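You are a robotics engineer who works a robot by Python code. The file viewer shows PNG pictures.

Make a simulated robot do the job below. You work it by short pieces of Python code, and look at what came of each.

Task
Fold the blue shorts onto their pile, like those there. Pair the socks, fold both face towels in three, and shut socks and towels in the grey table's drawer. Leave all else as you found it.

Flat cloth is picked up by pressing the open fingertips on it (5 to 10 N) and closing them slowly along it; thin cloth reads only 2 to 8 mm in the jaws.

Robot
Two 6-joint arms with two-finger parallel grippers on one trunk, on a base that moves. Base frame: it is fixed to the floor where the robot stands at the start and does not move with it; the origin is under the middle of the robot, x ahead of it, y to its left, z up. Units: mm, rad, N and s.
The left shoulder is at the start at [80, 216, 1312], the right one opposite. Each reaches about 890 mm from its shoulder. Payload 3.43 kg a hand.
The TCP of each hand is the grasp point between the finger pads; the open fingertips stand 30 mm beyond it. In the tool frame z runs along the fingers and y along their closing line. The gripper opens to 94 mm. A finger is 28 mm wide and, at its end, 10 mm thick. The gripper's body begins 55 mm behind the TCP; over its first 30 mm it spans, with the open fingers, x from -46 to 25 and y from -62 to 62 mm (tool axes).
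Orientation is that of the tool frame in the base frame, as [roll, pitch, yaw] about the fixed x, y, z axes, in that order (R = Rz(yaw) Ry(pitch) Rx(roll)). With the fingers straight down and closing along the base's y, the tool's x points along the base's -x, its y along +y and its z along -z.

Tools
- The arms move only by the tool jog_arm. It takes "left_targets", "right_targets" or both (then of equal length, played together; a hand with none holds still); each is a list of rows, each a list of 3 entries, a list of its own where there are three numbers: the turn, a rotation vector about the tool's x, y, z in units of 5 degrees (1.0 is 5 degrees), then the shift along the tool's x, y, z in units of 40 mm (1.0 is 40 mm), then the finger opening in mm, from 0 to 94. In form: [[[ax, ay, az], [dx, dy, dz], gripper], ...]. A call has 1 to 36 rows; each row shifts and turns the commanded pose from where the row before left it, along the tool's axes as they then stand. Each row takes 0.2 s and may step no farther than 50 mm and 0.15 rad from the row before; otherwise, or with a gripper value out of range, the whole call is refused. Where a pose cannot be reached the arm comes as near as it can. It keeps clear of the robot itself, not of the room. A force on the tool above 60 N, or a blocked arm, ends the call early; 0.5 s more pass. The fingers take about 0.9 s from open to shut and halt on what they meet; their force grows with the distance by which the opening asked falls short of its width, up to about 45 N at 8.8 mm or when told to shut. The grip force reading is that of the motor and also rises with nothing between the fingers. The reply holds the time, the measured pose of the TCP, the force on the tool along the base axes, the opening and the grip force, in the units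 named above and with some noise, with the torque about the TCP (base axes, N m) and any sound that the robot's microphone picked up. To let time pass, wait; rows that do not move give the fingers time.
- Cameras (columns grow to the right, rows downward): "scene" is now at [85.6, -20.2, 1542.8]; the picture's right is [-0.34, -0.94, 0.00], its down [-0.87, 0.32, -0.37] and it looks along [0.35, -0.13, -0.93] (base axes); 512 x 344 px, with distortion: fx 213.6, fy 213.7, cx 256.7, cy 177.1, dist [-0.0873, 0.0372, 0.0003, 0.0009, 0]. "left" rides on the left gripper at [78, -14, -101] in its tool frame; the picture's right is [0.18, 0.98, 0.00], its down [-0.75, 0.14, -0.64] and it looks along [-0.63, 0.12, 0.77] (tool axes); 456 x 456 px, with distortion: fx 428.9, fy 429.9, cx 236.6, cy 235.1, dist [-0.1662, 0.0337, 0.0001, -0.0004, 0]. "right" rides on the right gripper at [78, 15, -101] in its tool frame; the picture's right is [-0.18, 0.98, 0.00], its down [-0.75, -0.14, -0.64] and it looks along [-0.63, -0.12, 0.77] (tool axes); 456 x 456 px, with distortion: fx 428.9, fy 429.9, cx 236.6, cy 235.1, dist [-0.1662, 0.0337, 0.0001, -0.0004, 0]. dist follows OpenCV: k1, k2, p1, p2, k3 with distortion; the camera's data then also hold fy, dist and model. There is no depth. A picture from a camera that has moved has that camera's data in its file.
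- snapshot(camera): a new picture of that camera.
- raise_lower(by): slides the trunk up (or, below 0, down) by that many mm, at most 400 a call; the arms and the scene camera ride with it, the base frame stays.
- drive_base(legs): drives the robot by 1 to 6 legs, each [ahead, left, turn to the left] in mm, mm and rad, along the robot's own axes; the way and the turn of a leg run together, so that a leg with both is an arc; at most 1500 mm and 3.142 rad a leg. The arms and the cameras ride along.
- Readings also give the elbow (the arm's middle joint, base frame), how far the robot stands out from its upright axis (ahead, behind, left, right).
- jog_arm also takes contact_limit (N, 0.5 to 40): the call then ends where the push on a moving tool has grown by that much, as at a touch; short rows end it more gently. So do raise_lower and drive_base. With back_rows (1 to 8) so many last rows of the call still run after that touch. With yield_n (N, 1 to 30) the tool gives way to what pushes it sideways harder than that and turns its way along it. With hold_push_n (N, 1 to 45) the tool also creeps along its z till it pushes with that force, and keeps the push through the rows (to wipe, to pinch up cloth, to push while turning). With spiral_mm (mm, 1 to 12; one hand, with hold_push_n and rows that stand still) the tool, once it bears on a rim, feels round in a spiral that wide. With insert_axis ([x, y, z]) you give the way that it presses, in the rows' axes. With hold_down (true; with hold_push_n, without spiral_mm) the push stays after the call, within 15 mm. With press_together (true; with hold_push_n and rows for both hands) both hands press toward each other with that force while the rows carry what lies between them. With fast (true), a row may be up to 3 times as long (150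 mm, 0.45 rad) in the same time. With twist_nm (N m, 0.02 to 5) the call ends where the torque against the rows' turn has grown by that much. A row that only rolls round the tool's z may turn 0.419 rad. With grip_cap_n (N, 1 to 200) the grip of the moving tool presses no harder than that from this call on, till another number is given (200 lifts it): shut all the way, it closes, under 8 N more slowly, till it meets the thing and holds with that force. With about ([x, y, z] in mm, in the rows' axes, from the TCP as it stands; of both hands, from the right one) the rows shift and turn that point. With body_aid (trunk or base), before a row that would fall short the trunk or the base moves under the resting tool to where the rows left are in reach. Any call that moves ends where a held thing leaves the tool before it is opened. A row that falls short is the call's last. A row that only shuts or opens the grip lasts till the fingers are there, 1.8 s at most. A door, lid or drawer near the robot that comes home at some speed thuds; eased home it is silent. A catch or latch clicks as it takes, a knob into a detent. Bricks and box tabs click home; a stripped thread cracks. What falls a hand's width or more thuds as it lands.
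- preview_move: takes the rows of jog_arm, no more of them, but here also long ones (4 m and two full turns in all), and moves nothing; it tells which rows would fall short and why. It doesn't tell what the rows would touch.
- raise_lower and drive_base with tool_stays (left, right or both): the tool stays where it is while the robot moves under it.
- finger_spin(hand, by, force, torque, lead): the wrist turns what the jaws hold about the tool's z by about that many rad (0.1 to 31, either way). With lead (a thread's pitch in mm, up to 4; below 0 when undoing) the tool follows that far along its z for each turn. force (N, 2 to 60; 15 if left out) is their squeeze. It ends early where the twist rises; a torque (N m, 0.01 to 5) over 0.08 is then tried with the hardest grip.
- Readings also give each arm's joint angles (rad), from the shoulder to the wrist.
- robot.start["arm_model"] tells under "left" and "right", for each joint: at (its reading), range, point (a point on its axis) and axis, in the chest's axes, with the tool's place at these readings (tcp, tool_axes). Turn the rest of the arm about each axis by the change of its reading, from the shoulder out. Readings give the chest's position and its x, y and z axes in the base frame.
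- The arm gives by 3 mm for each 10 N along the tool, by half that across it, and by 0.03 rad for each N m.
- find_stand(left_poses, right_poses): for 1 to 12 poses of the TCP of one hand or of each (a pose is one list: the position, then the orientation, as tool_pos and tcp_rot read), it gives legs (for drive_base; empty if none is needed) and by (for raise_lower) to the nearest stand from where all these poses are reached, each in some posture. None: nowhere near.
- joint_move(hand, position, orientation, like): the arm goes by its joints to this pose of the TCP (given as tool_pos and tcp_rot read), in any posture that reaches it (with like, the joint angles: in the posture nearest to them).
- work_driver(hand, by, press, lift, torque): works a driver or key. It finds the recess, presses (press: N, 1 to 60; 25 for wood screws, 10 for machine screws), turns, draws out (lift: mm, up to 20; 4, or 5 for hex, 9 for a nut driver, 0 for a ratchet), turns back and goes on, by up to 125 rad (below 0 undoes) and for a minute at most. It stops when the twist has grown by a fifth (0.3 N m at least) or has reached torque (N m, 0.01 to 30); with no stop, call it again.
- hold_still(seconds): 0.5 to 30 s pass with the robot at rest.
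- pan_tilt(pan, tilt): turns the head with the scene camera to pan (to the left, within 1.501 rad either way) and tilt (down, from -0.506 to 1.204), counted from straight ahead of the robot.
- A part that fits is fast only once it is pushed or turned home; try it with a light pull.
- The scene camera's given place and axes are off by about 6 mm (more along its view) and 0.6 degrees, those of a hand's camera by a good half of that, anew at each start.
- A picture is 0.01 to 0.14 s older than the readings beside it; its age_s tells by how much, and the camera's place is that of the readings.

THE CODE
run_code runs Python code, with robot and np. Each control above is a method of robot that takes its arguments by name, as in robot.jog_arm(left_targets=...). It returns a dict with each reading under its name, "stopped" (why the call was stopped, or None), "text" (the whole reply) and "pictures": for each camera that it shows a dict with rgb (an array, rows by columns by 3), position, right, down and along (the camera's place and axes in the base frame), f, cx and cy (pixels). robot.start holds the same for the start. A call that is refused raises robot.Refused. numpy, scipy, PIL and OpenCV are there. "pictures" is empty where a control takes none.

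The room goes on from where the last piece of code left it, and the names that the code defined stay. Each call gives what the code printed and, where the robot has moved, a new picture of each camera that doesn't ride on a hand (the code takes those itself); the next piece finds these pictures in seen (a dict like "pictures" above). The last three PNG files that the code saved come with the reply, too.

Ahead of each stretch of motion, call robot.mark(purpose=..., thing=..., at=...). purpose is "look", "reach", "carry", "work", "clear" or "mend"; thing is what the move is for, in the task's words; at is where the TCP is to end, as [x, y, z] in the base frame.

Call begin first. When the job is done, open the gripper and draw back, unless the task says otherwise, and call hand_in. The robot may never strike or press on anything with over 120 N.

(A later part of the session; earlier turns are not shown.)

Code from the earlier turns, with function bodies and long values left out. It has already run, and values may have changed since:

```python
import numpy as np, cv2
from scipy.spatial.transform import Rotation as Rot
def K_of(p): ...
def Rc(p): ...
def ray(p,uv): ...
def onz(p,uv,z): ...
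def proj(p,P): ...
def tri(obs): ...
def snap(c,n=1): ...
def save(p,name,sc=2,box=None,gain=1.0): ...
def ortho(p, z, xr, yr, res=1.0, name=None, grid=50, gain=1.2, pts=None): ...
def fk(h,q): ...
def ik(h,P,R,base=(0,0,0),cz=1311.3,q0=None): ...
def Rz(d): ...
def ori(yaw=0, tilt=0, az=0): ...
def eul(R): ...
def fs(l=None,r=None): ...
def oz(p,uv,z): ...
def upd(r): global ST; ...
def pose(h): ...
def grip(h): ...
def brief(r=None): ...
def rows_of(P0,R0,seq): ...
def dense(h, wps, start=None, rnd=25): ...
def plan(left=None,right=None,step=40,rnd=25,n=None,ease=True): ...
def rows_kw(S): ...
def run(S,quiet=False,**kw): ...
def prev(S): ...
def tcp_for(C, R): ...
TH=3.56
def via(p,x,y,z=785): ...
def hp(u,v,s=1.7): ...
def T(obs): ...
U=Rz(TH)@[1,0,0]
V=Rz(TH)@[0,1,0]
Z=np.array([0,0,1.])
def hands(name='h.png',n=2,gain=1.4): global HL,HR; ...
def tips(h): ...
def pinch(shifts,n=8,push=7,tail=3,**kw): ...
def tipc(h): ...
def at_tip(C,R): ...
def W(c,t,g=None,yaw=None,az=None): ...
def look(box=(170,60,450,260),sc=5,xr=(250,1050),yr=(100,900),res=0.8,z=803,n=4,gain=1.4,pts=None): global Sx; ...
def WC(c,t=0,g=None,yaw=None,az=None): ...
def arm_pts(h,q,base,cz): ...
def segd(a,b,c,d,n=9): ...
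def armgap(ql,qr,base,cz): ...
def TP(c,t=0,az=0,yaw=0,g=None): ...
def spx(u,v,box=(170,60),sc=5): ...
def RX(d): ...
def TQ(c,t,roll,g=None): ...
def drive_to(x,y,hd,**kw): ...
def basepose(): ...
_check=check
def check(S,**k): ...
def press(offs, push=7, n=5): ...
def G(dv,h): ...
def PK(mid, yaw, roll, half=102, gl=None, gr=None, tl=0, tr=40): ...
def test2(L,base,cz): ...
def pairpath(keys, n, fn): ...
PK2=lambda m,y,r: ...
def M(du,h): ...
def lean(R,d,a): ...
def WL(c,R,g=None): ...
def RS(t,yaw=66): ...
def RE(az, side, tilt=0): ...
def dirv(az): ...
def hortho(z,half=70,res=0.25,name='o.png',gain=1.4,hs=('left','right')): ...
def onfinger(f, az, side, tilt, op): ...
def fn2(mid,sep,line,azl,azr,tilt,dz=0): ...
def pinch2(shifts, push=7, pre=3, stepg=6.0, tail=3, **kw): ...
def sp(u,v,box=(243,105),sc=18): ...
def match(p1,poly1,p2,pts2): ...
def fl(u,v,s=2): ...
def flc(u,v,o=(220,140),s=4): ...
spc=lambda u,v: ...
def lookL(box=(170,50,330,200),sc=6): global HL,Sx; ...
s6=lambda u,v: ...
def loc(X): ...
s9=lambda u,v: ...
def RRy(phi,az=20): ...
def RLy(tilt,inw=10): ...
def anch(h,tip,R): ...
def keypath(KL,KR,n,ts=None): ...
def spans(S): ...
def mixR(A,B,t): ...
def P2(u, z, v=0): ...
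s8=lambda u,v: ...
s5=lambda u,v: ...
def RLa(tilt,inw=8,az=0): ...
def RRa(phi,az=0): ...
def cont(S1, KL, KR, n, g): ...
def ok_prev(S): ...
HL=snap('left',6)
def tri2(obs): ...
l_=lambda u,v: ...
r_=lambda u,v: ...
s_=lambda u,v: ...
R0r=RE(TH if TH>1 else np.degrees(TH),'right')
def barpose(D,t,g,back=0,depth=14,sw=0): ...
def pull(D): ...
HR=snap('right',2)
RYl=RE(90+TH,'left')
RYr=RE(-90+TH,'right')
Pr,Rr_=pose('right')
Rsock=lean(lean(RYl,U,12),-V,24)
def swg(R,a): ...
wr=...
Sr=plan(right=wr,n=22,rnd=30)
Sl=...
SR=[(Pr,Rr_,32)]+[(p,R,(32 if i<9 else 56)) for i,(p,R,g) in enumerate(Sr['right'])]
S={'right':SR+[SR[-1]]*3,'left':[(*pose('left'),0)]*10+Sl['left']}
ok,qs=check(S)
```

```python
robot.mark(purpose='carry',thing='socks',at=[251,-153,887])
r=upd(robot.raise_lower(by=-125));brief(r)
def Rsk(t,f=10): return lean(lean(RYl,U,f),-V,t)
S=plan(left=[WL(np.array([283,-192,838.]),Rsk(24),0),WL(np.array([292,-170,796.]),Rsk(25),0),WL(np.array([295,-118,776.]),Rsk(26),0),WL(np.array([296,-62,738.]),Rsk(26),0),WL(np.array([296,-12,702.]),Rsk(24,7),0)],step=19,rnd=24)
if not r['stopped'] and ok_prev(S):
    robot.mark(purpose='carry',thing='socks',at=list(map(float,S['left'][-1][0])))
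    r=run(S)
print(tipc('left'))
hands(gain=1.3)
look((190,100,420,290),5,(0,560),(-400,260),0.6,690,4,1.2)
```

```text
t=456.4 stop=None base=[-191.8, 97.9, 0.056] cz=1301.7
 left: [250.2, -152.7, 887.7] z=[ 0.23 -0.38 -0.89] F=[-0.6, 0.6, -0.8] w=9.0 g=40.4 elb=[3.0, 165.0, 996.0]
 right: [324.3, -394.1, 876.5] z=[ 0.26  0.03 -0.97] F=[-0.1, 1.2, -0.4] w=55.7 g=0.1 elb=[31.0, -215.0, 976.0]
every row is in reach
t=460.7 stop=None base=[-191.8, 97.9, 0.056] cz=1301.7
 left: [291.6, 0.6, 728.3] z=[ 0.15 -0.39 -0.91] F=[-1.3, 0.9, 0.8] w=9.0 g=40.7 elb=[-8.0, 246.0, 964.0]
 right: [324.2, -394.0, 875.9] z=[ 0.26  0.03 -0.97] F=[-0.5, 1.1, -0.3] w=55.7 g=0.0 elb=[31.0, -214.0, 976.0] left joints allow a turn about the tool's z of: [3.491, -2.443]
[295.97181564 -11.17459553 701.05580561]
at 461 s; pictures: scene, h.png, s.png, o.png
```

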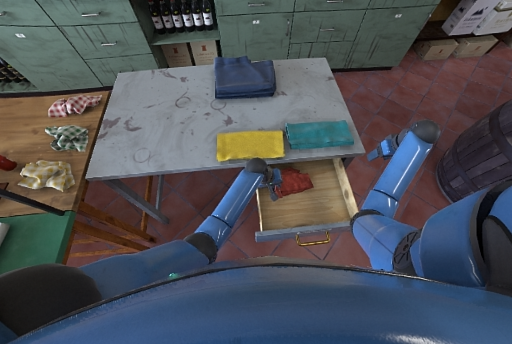

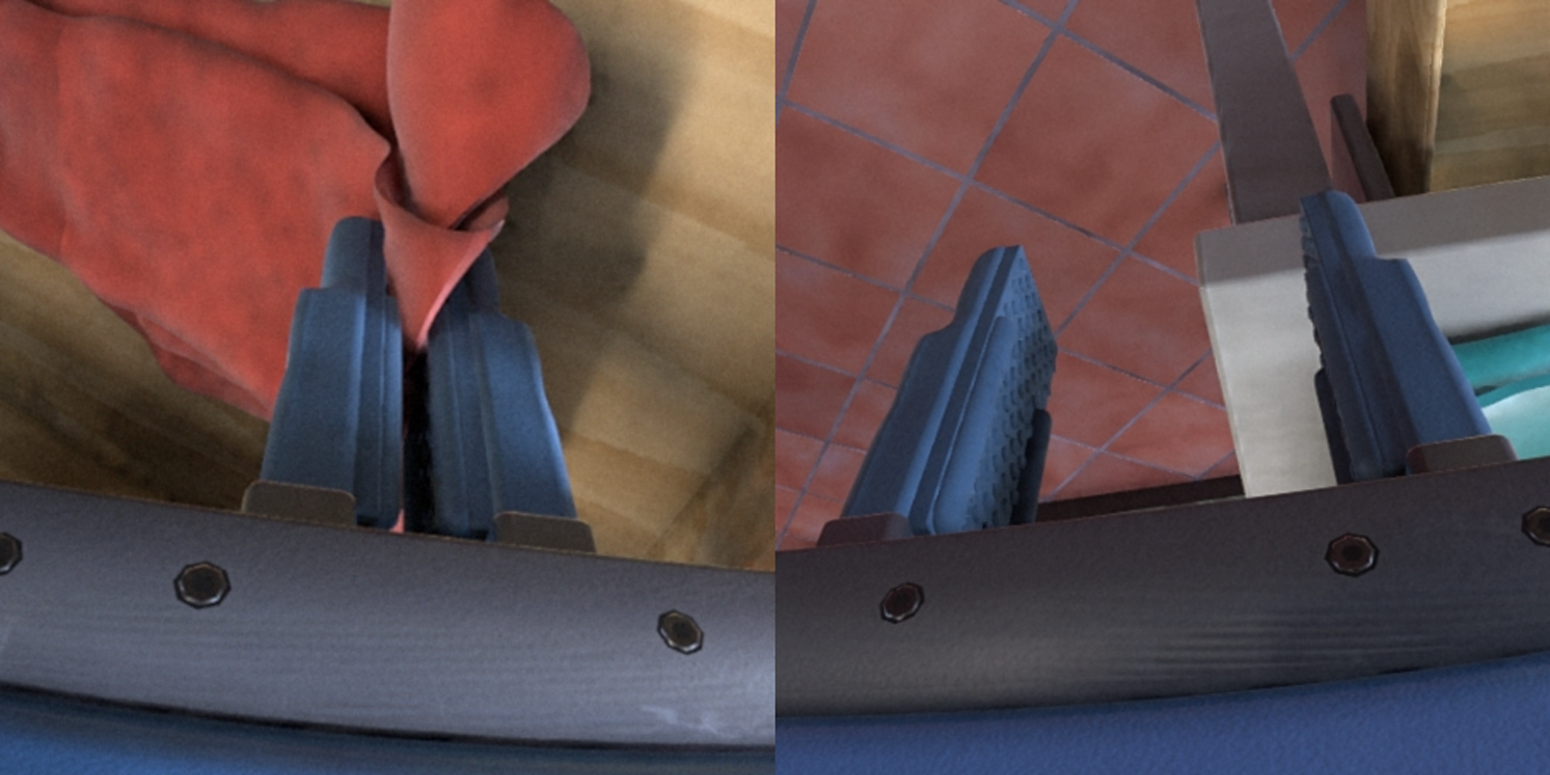

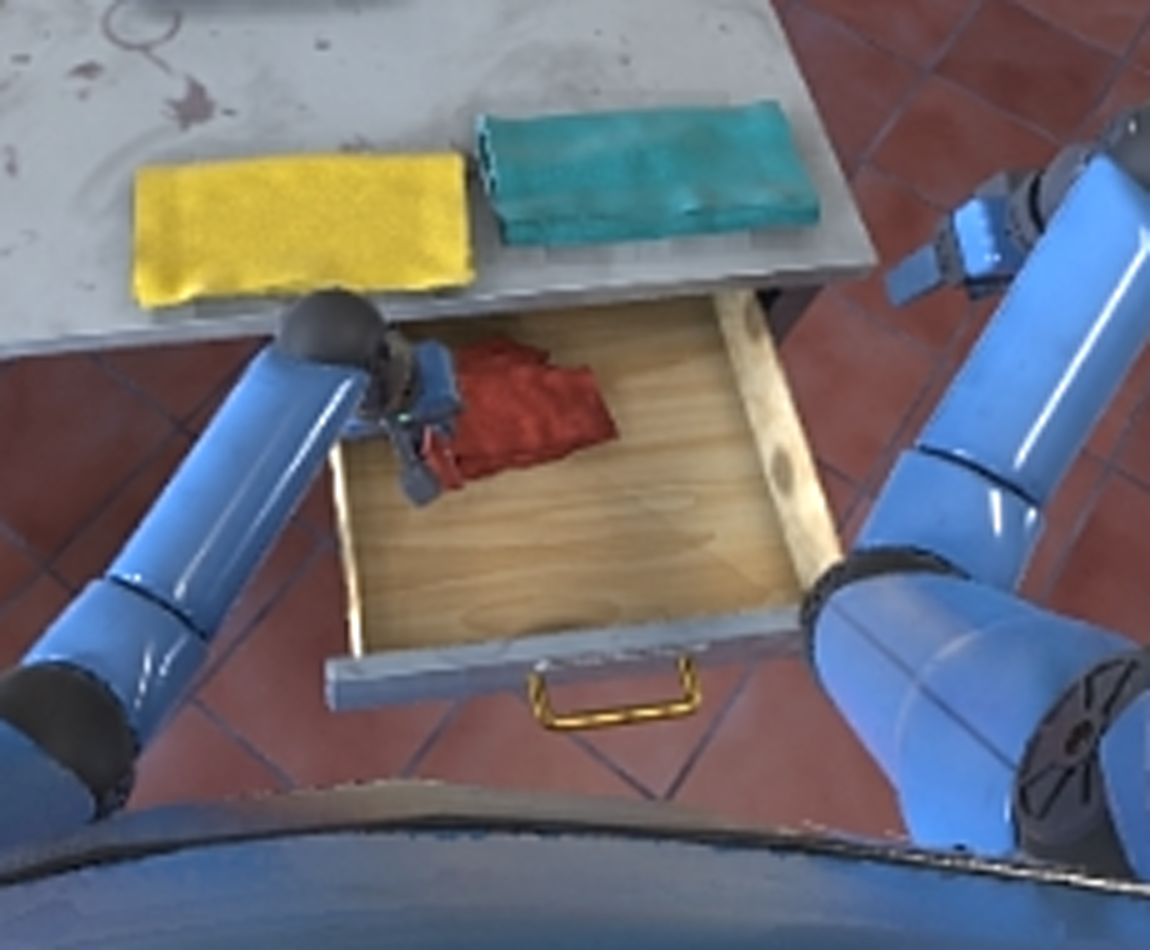

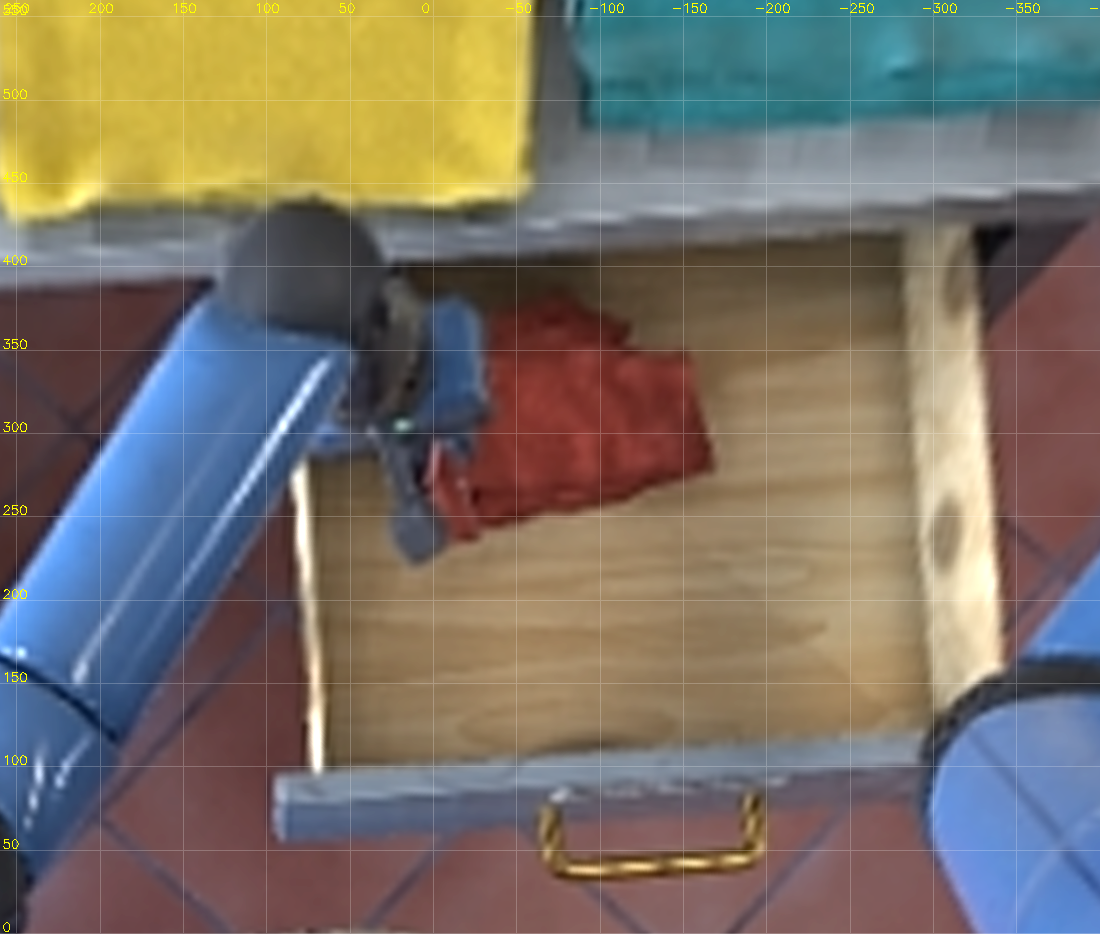

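```python
Yv=np.array([0,1.,0])
S={'left':[WL(np.array([300,-9,694.]),Rsk(20,6),0),WL(np.array([302,-8,689.]),Rsk(16,5),0)]}
S['left']+=[(S['left'][-1][0],S['left'][-1][1],34),WL(np.array([302,-1,694.]),Rsk(13,5),58),WL(np.array([301,4,712.]),Rsk(12,5),58),WL(np.array([299,8,742.]),Rsk(11,5),58)]
robot.mark(purpose='clear',thing='socks',at=list(map(float,S['left'][-1][0])))
RPl=lean(RE(90,'left'),-Yv,8);RPr=lean(RE(-90,'right'),Yv,8)
r=run(S)
S=plan(left=[WL(np.array([300,50,850.]),Rsk(10,5),58),WL(np.array([400,190,885.]),RPl,58),WL(np.array([435,219,850.]),RPl,58)],
       right=[WL(np.array([400,-250,900.]),lean(RE(-90,'right'),U,8),58),WL(np.array([435,-10,885.]),RPr,58)],step=36,rnd=50)
ok,qs=check(S)
print([int(np.linalg.norm(a[0]-b_[0])) for a,b_ in zip(S['left'],S['right'])])
if not r['stopped'] and ok_prev(S):
    robot.mark(purpose='reach',thing='yellow face towel',at=list(map(float,S['left'][-1][0])))
    run(S)
print(tipc('left'),tipc('right'))
hands(gain=1.2);hortho(806,100,0.29,gain=1.1);Sx=snap('scene',4);save(Sx,'s.png',5,(190,100,420,290),gain=1.2)
```

```text
t=462.9 stop=None base=[-191.8, 97.9, 0.056] cz=1301.7
 left: [295.9, 13.6, 771.4] z=[ 0.1  -0.19 -0.98] F=[-1.4, 0.9, 0.7] w=57.9 g=0.1 elb=[8.0, 229.0, 973.0]
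 right: [324.4, -394.0, 875.8] z=[ 0.26  0.03 -0.97] F=[0.1, 1.3, -0.4] w=55.7 g=0.1 elb=[31.0, -214.0, 976.0] left joints allow a turn about the tool's z of: [3.665, -2.269]
left n 14 maxerr 0.0 @ 1 low elbow [  7. 234. 971.] maxdq 0.1 qend [-0.17  0.64  0.    1.2   0.14 -1.82  0.15]
right n 14 maxerr 3.3 @ 8 low elbow [  35. -210.  977.] maxdq 0.08 qend [-0.08  0.59  0.    1.4   0.15 -1.97  0.19]
[411, 392, 375, 360, 348, 337, 326, 314, 302, 290, 277, 263, 248, 239]
every row is in reach
t=466.2 stop=None base=[-191.8, 97.9, 0.056] cz=1301.7
 left: [435.5, 222.7, 880.7] z=[-0.   -0.14 -0.99] F=[-2.1, 2.6, 2.1] w=57.9 g=0.2 elb=[122.0, 287.0, 1035.0]
 right: [434.6, -13.5, 912.9] z=[ 0.    0.13 -0.99] F=[0.6, -0.2, -0.4] w=58.7 g=0.0 elb=[132.0, -83.0, 1021.0] left joints allow a turn about the tool's z of: [3.142, -2.793] right joints allow a turn about the tool's z of: [2.793, -3.142]
[435.37458118 218.58542694 850.98376608] [434.6828931   -9.53372853 883.16345986]
at 466 s; pictures: scene, h.png, o.png, s.png
```

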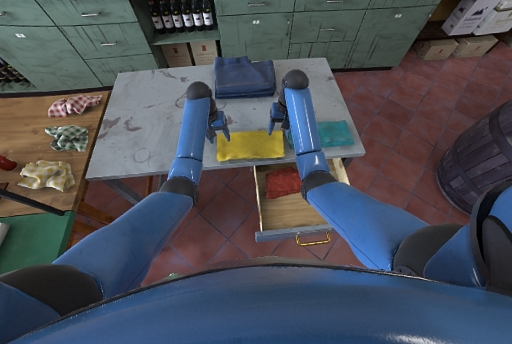

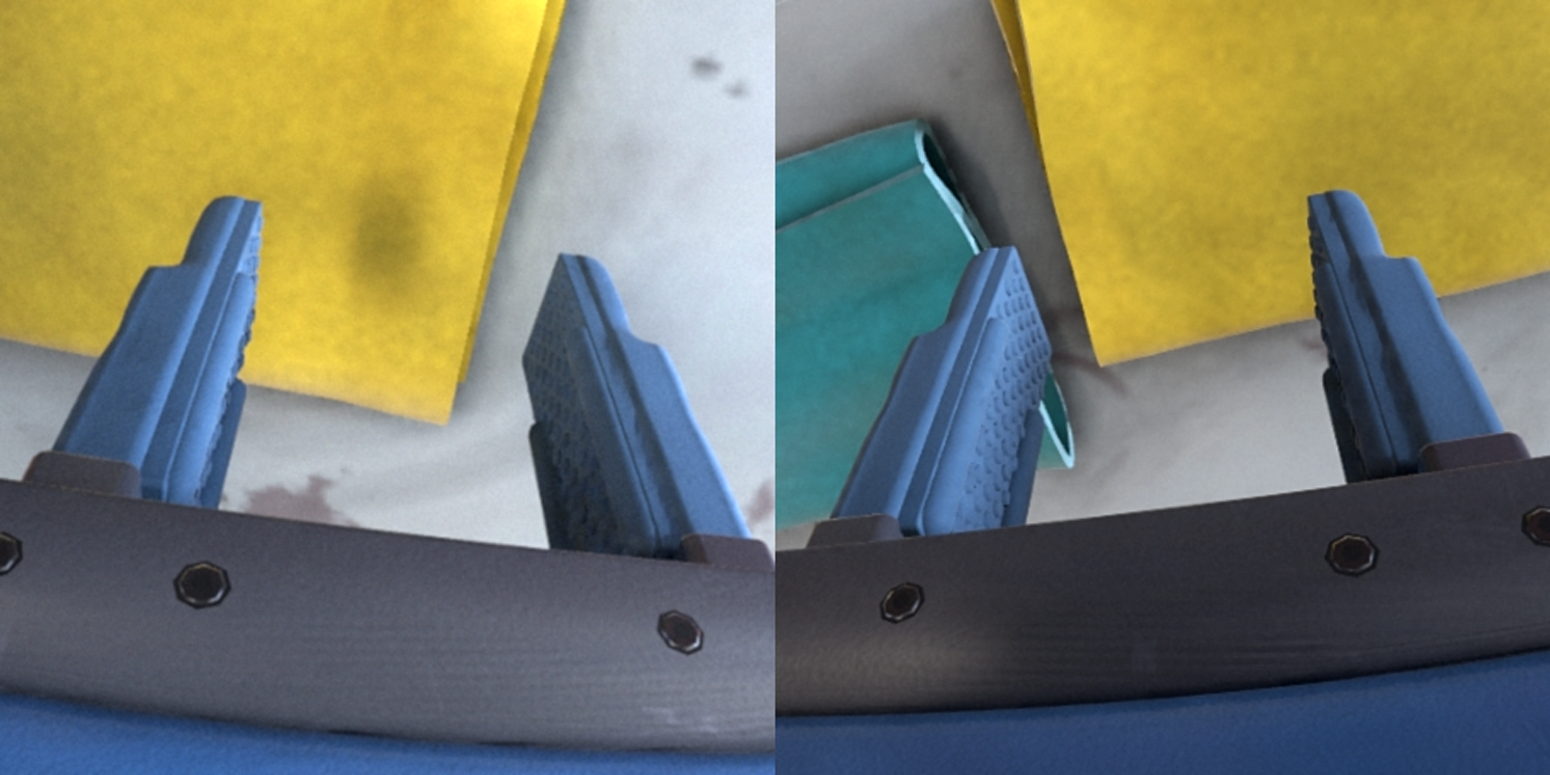

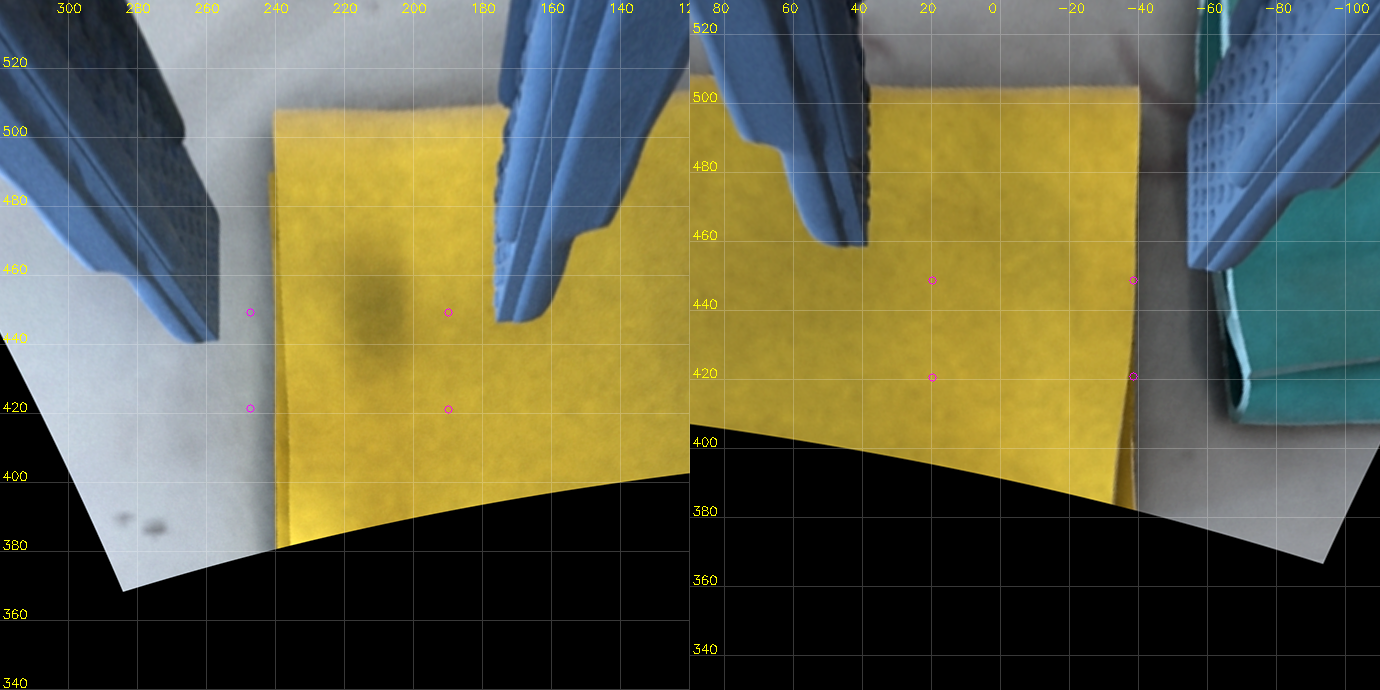

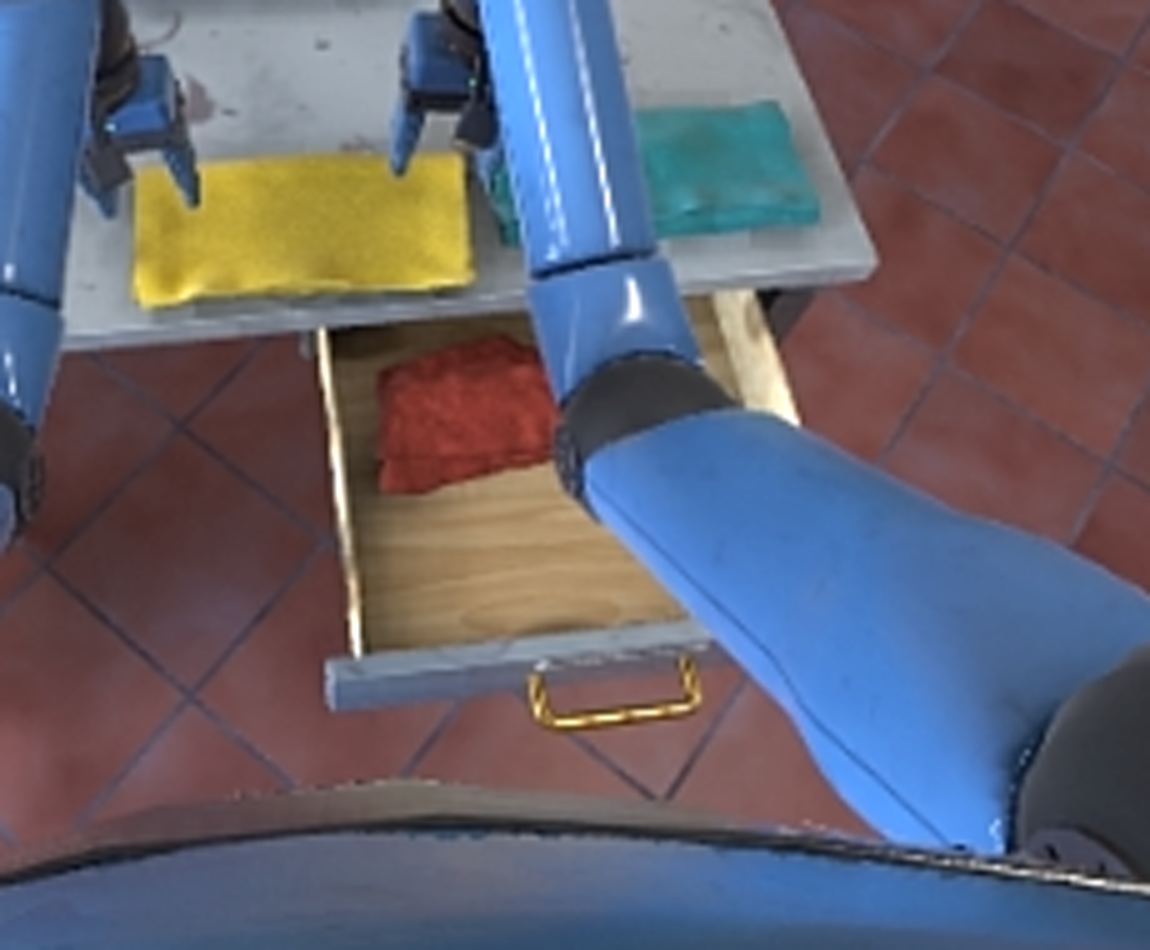

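```python
S=plan(left=[WL(np.array([434,216.3,814.]),RPl,58)],right=[WL(np.array([434,-14.5,850.]),RPr,58),WL(np.array([434,-14.5,814.]),RPr,58)],n=6)
robot.mark(purpose='reach',thing='yellow face towel',at=list(map(float,S['left'][-1][0])))
run(S,quiet=True)
print(tipc('left'),tipc('right'))
pinch2({'left':[0,-21,0],'right':[0,21,0]},push=10,pre=4,stepg=6)
print(tipc('left'),tipc('right'))
hands(gain=1.2);Sx=snap('scene',4);save(Sx,'s.png',8,(200,110,320,180),gain=1.1)
```

```text
[433.5205417  216.48528117 813.18376608] [433.34475928 -14.56664163 814.40059635]
t=471.6 stop=None base=[-191.8, 97.9, 0.056] cz=1301.7
 left: [434.3, 199.0, 842.0] z=[ 0.01 -0.14 -0.99] F=[-1.2, 3.4, 10.4] w=11.8 g=42.1 elb=[118.0, 277.0, 1032.0]
 right: [433.7, 3.6, 841.2] z=[ 0.01  0.14 -0.99] F=[0.6, -1.5, 11.4] w=12.6 g=45.2 elb=[120.0, -78.0, 1013.0] left joints allow a turn about the tool's z of: [3.142, -2.793] right joints allow a turn about the tool's z of: [2.793, -3.142]
[434.65491294 194.8850875  812.2856679 ] [433.87188266   7.77329625 811.49218866]
at 472 s; pictures: scene, h.png, s.png
```

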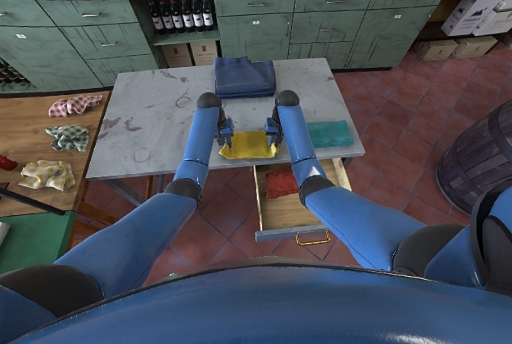

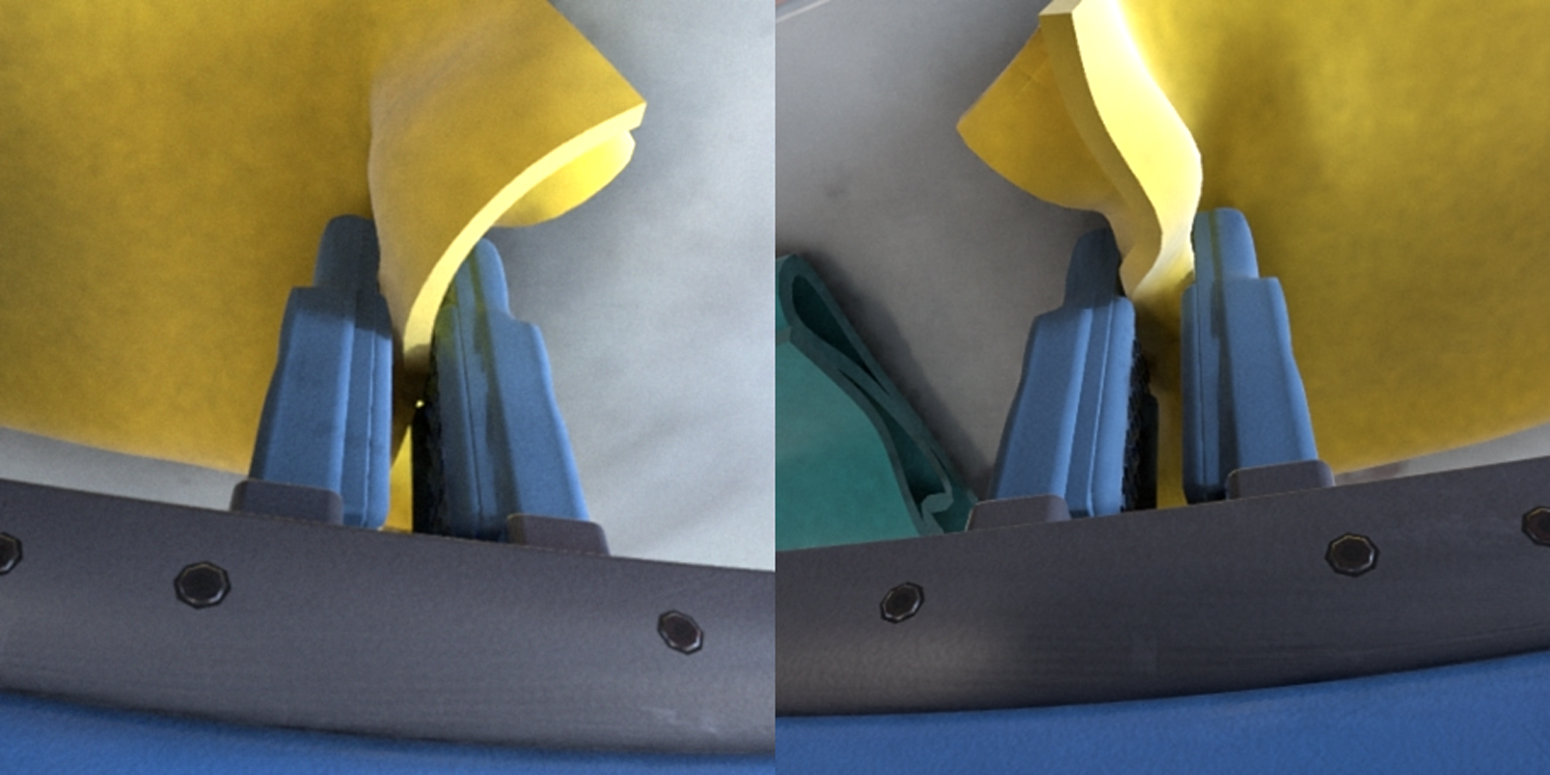

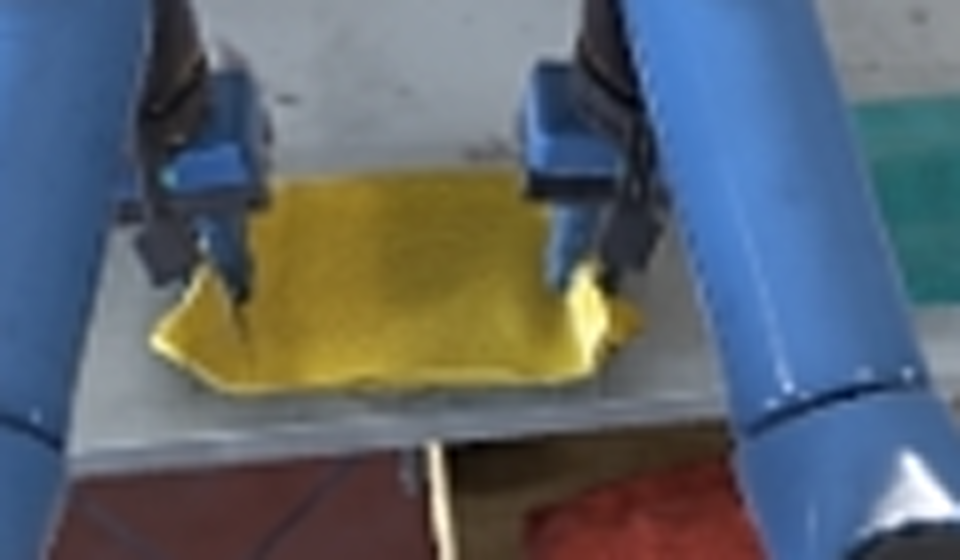

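```python
def fnY(mid,sep,line,ti,fw):
    d=dirv(line+90);o=[]
    for h,s in(('left',1),('right',-1)):
        R=RE(s*90+line,h)
        if abs(ti)>1e-6: R=lean(R,-s*d,ti)
        if abs(fw)>1e-6: R=lean(R,dirv(line),fw)
        o.append(WL(np.array(mid,float)+s*d*sep/2,R))
    return o
def SY(*ks):
    o=[fnY(*k) for k in ks];return {'left':[(a[0],a[1],0) for a,b_ in o],'right':[(b_[0],b_[1],0) for a,b_ in o]}
for b in[(-165,-140),(-170,-120),(-150,-150)]:
    print(b)
    for k in[([479,-197,811],222,4,8,0),([172,-120,690],187,3.5,3,0),([172,-120,800],187,3.5,5,5),([200,-120,860],187,3.5,5,10),([400,-180,870],187,3.5,8,8)]:
        ok,qs=_check(SY(k),base=(b[0],b[1],0.06),cz=1301.7,verbose=False);print(' ',k,ok,np.round(qs['left'],2),np.round(qs['right'],2))
```

```text
(-165, -140)
  ([479, -197, 811], 222, 4, 8, 0) True [-0.29  0.71  0.    0.96  0.13 -1.63  0.31] [ 0.04  0.63  0.    1.11  0.14 -1.74 -0.03]
  ([172, -120, 690], 187, 3.5, 3, 0) True [-0.4  -0.21  0.    1.85  0.05 -1.62  0.41] [-0.4  -0.21  0.    1.85  0.05 -1.62  0.4 ]
  ([172, -120, 800], 187, 3.5, 5, 5) True [-0.41 -0.23  0.    2.21  0.05 -1.87  0.42] [-0.4  -0.23  0.    2.21  0.05 -1.87  0.42]
  ([200, -120, 860], 187, 3.5, 5, 10) True [-0.4  -0.14  0.    2.33  0.01 -1.99  0.4 ] [-0.39 -0.15  0.    2.33  0.02 -1.99  0.39]
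  ([400, -180, 870], 187, 3.5, 8, 8) True [-0.35  0.41  0.    1.64  0.09 -1.88  0.37] [-0.03  0.34  0.    1.75  0.15 -1.95  0.09]
(-170, -120)
  ([479, -197, 811], 222, 4, 8, 0) True [-0.32  0.75  0.    0.89  0.13 -1.59  0.34] [ 0.08  0.64  0.    1.07  0.14 -1.73 -0.07]
  ([172, -120, 690], 187, 3.5, 3, 0) True [-0.46 -0.18  0.    1.82  0.05 -1.62  0.47] [-0.33 -0.22  0.    1.86  0.05 -1.62  0.33]
  ([172, -120, 800], 187, 3.5, 5, 5) True [-0.47 -0.2   0.    2.18  0.04 -1.87  0.48] [-0.32 -0.24  0.    2.22  0.06 -1.87  0.34]
  ([200, -120, 860], 187, 3.5, 5, 10) True [-0.46 -0.11  0.    2.29  0.   -1.99  0.46] [-0.31 -0.16  0.    2.34  0.03 -1.99  0.32]
  ([400, -180, 870], 187, 3.5, 8, 8) True [-0.39  0.44  0.    1.6   0.08 -1.86  0.41] [ 0.01  0.35  0.    1.74  0.15 -1.95  0.05]
(-150, -150)
  ([479, -197, 811], 222, 4, 8, 0) True [-0.28  0.64  0.    1.08  0.13 -1.68  0.31] [ 0.02  0.57  0.    1.19  0.14 -1.77 -0.  ]
  ([172, -120, 690], 187, 3.5, 3, 0) True [-0.39 -0.26  0.    1.89  0.05 -1.61  0.39] [-0.46 -0.23  0.    1.87  0.05 -1.61  0.46]
  ([172, -120, 800], 187, 3.5, 5, 5) True [-0.39 -0.28  0.    2.25  0.05 -1.86  0.4 ] [-0.47 -0.26  0.    2.23  0.04 -1.86  0.48]
  ([200, -120, 860], 187, 3.5, 5, 10) True [-0.38 -0.19  0.    2.37  0.02 -1.99  0.38] [-0.45 -0.17  0.    2.35  0.   -1.99  0.44]
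  ([400, -180, 870], 187, 3.5, 8, 8) True [-0.34  0.37  0.    1.71  0.09 -1.9   0.37] [-0.06  0.31  0.    1.81  0.14 -1.96  0.11]
at 472 s; pictures: none, as the robot has not moved
```

```python
m0=(tipc('left')+tipc('right'))/2
keys=[(m0,187.2,-0.2,8,0),(m0+[-2,0,25],187.5,0,10,2),(np.array([405,m0[1]-4,868.]),188,1.5,14,9)]
S=pairpath(keys,7,fnY)
if ok_prev(S):
    robot.mark(purpose='carry',thing='yellow face towel',at=list(map(float,S['left'][-1][0])))
    run(S)
hands(gain=1.2);Sx=snap('scene',4);save(Sx,'s.png',8,(200,110,320,180),gain=1.1)
```

```text
every row is in reach
t=473.5 stop=None base=[-191.8, 97.9, 0.056] cz=1301.7
 left: [398.6, 197.4, 890.5] z=[ 0.15 -0.23 -0.96] F=[-1.8, 0.7, 0.9] w=10.9 g=37.2 elb=[66.0, 288.0, 992.0]
 right: [403.7, -4.1, 890.4] z=[ 0.14  0.25 -0.96] F=[0.3, 2.9, -0.3] w=12.0 g=42.2 elb=[75.0, -93.0, 982.0] left joints allow a turn about the tool's z of: [3.142, -2.793] right joints allow a turn about the tool's z of: [2.793, -3.142]
at 475 s; pictures: scene, h.png, s.png
```

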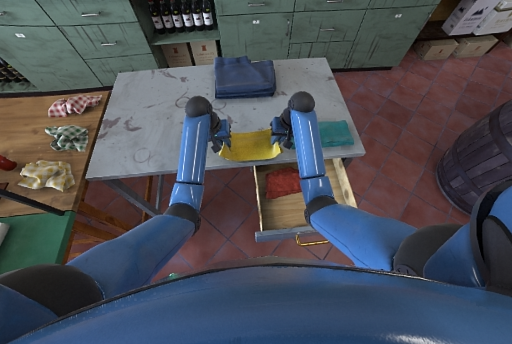

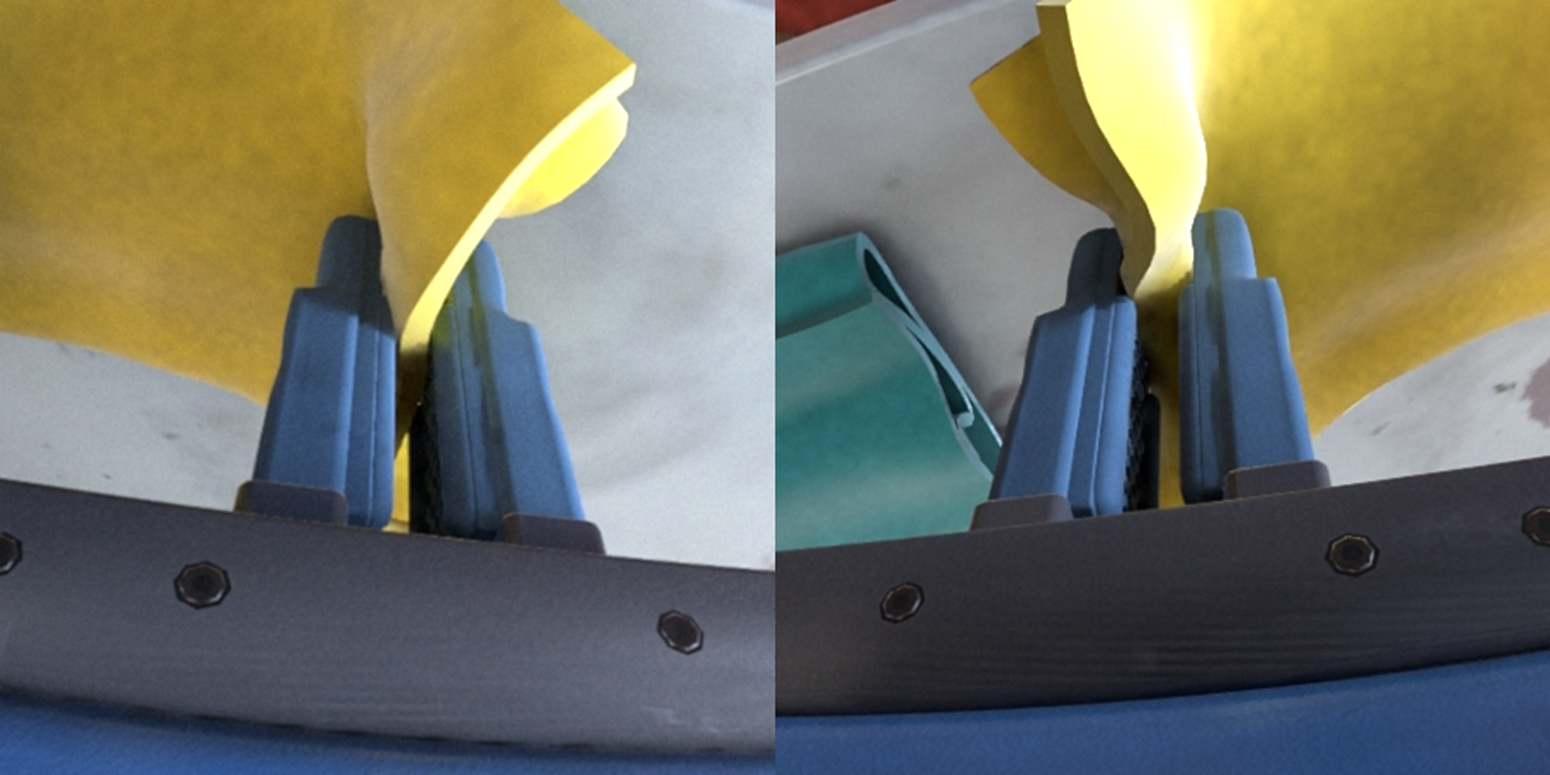

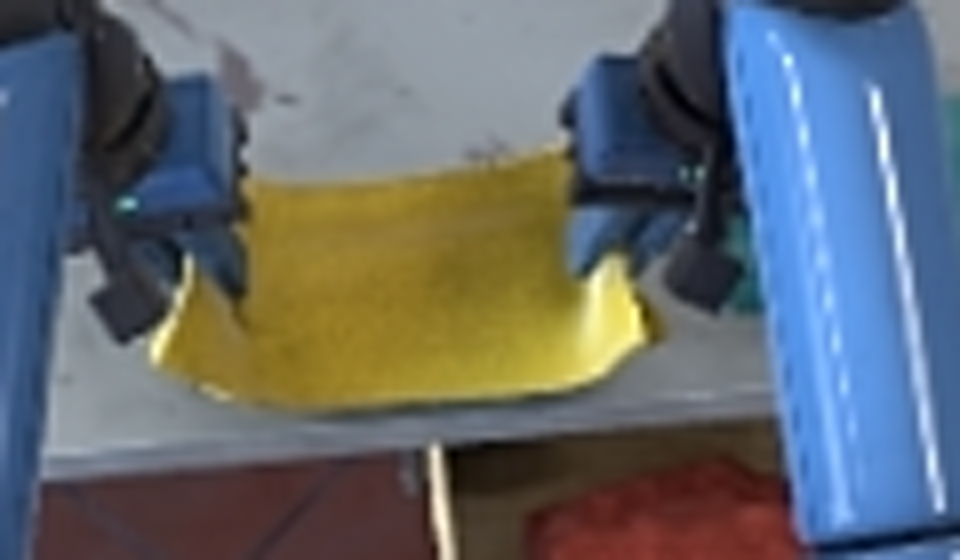

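```python
m0=(tipc('left')+tipc('right'))/2
keys=[(m0,188,1.5,14,9),(np.array([330,98,866.]),192,2.5,14,10),(np.array([235,105,850.]),196,3.5,12,10)]
S=pairpath(keys,8,fnY)
if ok_prev(S):
    robot.mark(purpose='carry',thing='yellow face towel',at=[172,-25,720])
    r=run(S)
    if not r['stopped']: drive_to(-168,-128,3.3)
print(tipc('left'),tipc('right'))
hands(gain=1.2);look((150,90,380,290),5,(0,560),(-400,200),0.6,750,4,1.2)
```

```text
every row is in reach
t=480.7 stop=None base=[-191.8, 97.9, 0.056] cz=1301.7
 left: [222.9, 207.9, 878.6] z=[ 0.19 -0.21 -0.96] F=[-1.0, -5.8, 0.0] w=11.4 g=39.3 elb=[-99.0, 311.0, 939.0]
 right: [235.6, 1.3, 879.6] z=[ 0.15  0.23 -0.96] F=[-0.7, 6.6, -0.1] w=12.3 g=43.1 elb=[-77.0, -110.0, 938.0] left joints allow a turn about the tool's z of: [3.316, -2.618] right joints allow a turn about the tool's z of: [2.618, -3.142]
t=483.2 stop=None base=[-165.0, -134.2, 0.065] cz=1301.7
 left: [247.9, -17.7, 878.6] z=[ 0.19 -0.21 -0.96] F=[0.0, -5.8, -0.5] w=11.4 g=38.8 elb=[-74.0, 85.0, 939.0]
 right: [260.6, -224.3, 879.5] z=[ 0.15  0.23 -0.96] F=[-0.8, 7.7, -1.0] w=12.3 g=43.0 elb=[-52.0, -335.0, 938.0]
[253.52829494 -24.10768951 849.83780587] [ 265.10844642 -217.36222833  850.6635433 ]
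at 483 s; pictures: scene, h.png, s.png, o.png
```

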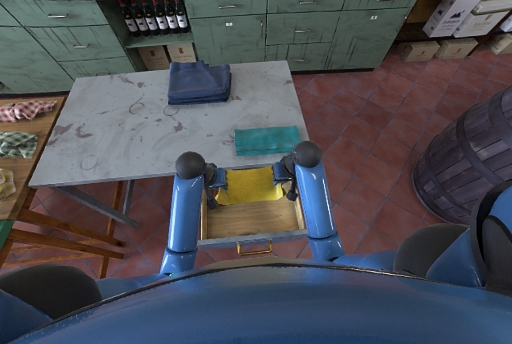

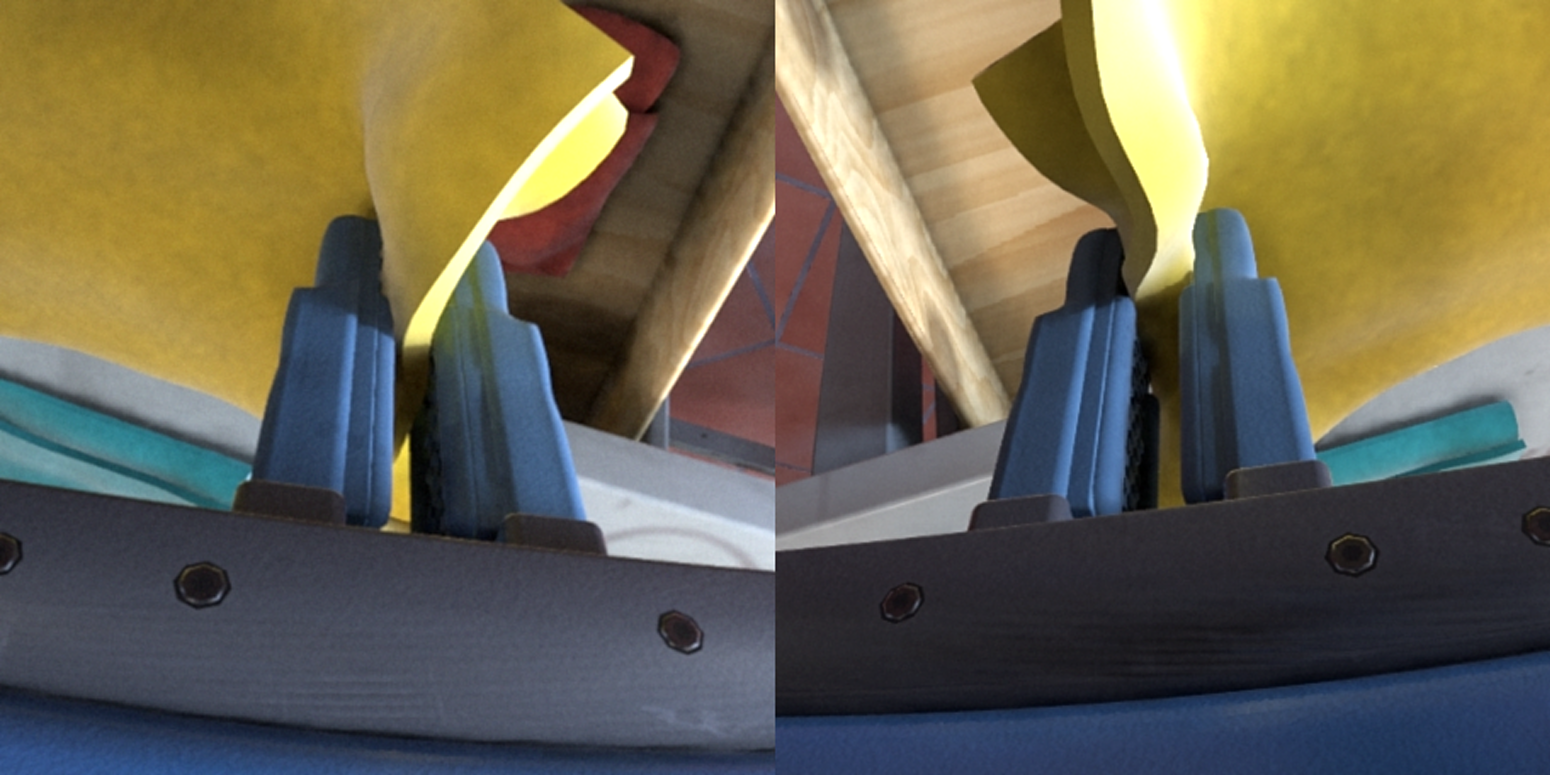

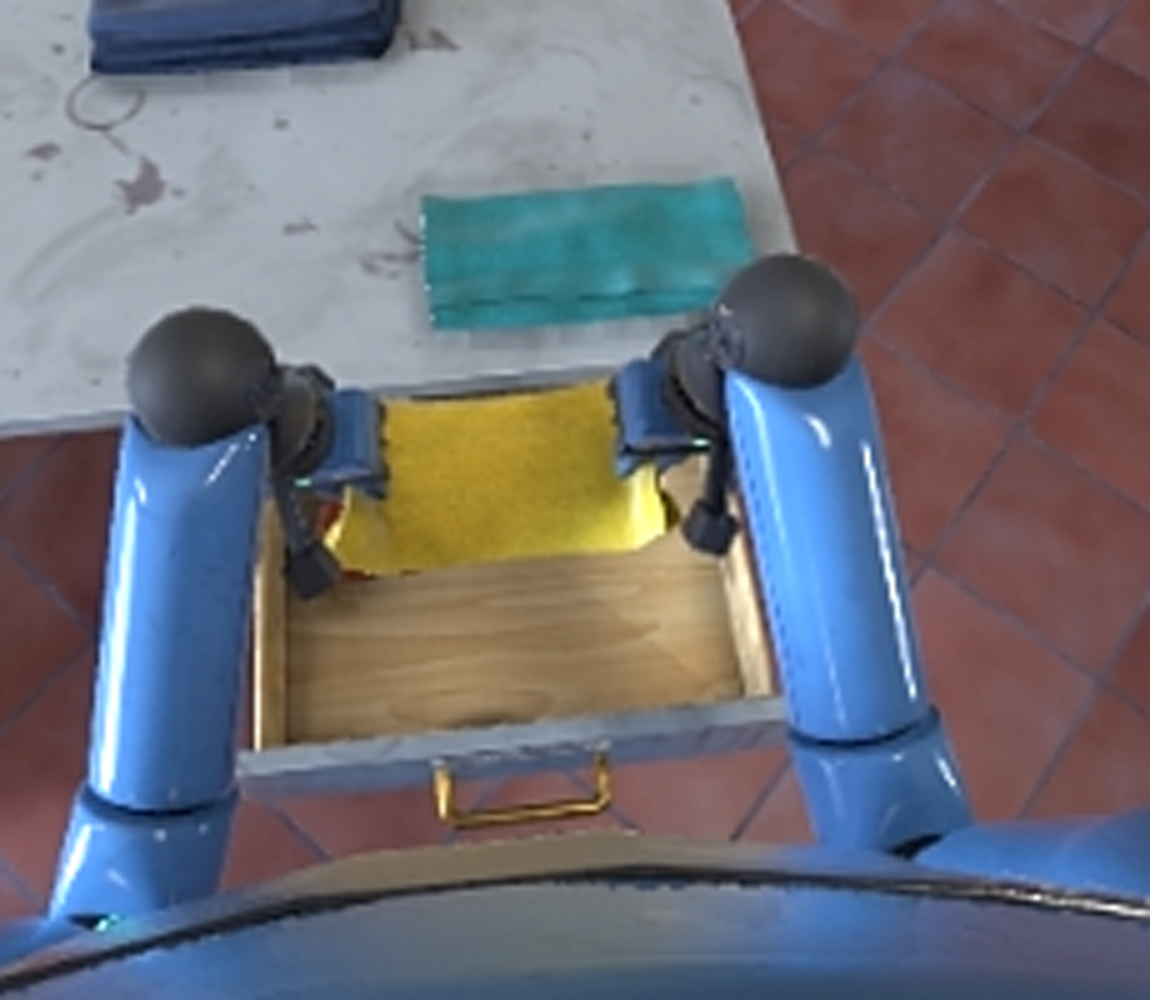

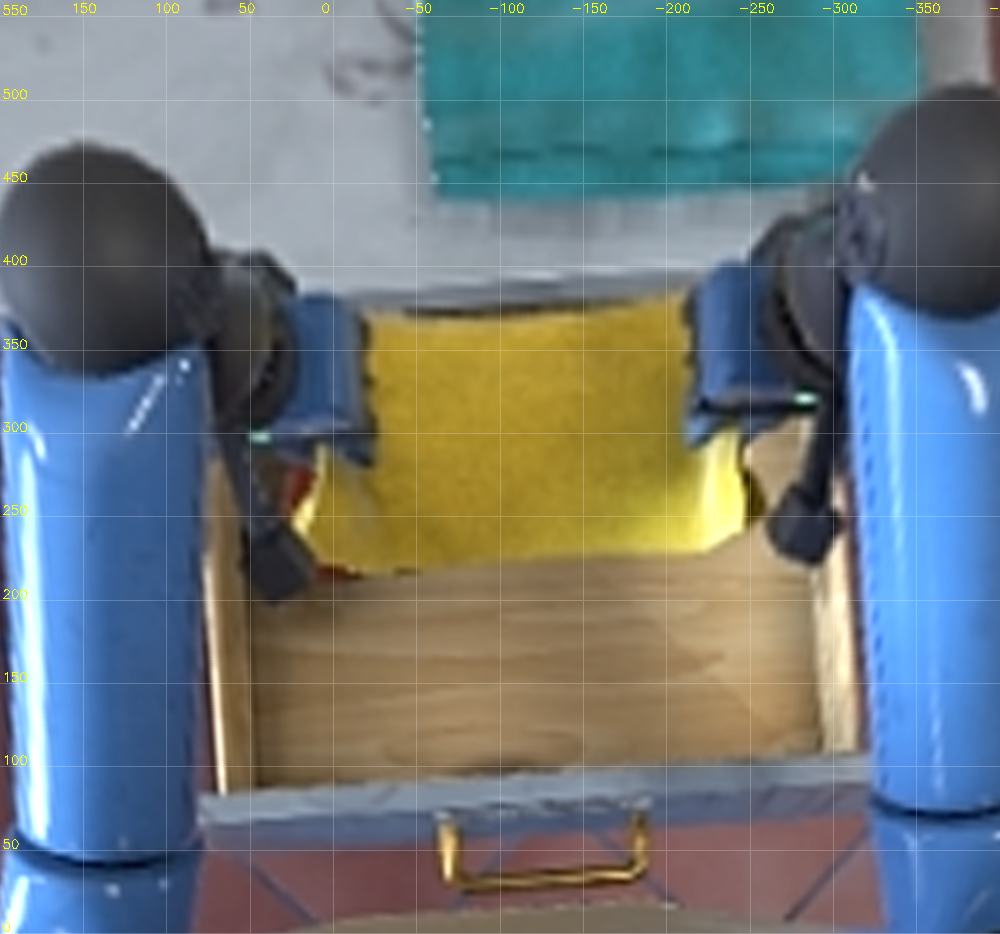

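```python
m0=(tipc('left')+tipc('right'))/2
keys=[(m0,194,3.5,12,10),(np.array([215,-119,825.]),190,3.5,10,7),(np.array([188,-119,765.]),188,3.5,7,3),(np.array([176,-119,700.]),187,3.5,4,0)]
S=pairpath(keys,10,fnY)
if ok_prev(S):
    robot.mark(purpose='carry',thing='yellow face towel',at=list(map(float,S['left'][-1][0])))
    r=run(S)
print(tipc('left'),tipc('right'))
HL0,HR0=HL,HR
hands(gain=1.2);look((170,140,340,270),6,(0,460),(-400,200),0.6,680,4,1.2)
```

```text
every row is in reach
t=485.5 stop=None base=[-165.0, -134.0, 0.067] cz=1301.8
 left: [170.0, -23.5, 730.2] z=[ 0.01 -0.08 -1.  ] F=[-1.8, -0.9, -0.9] w=10.9 g=37.4 elb=[-132.0, 103.0, 939.0]
 right: [181.6, -214.3, 730.2] z=[-0.    0.08 -1.  ] F=[-0.3, 2.3, -0.4] w=12.2 g=42.3 elb=[-112.0, -356.0, 940.0] left joints allow a turn about the tool's z of: [3.316, -2.443] right joints allow a turn about the tool's z of: [2.618, -3.316]
[170.23516288 -25.93538195 700.29993958] [ 181.45182847 -212.00925342  700.28795351]
at 486 s; pictures: scene, h.png, s.png, o.png
```

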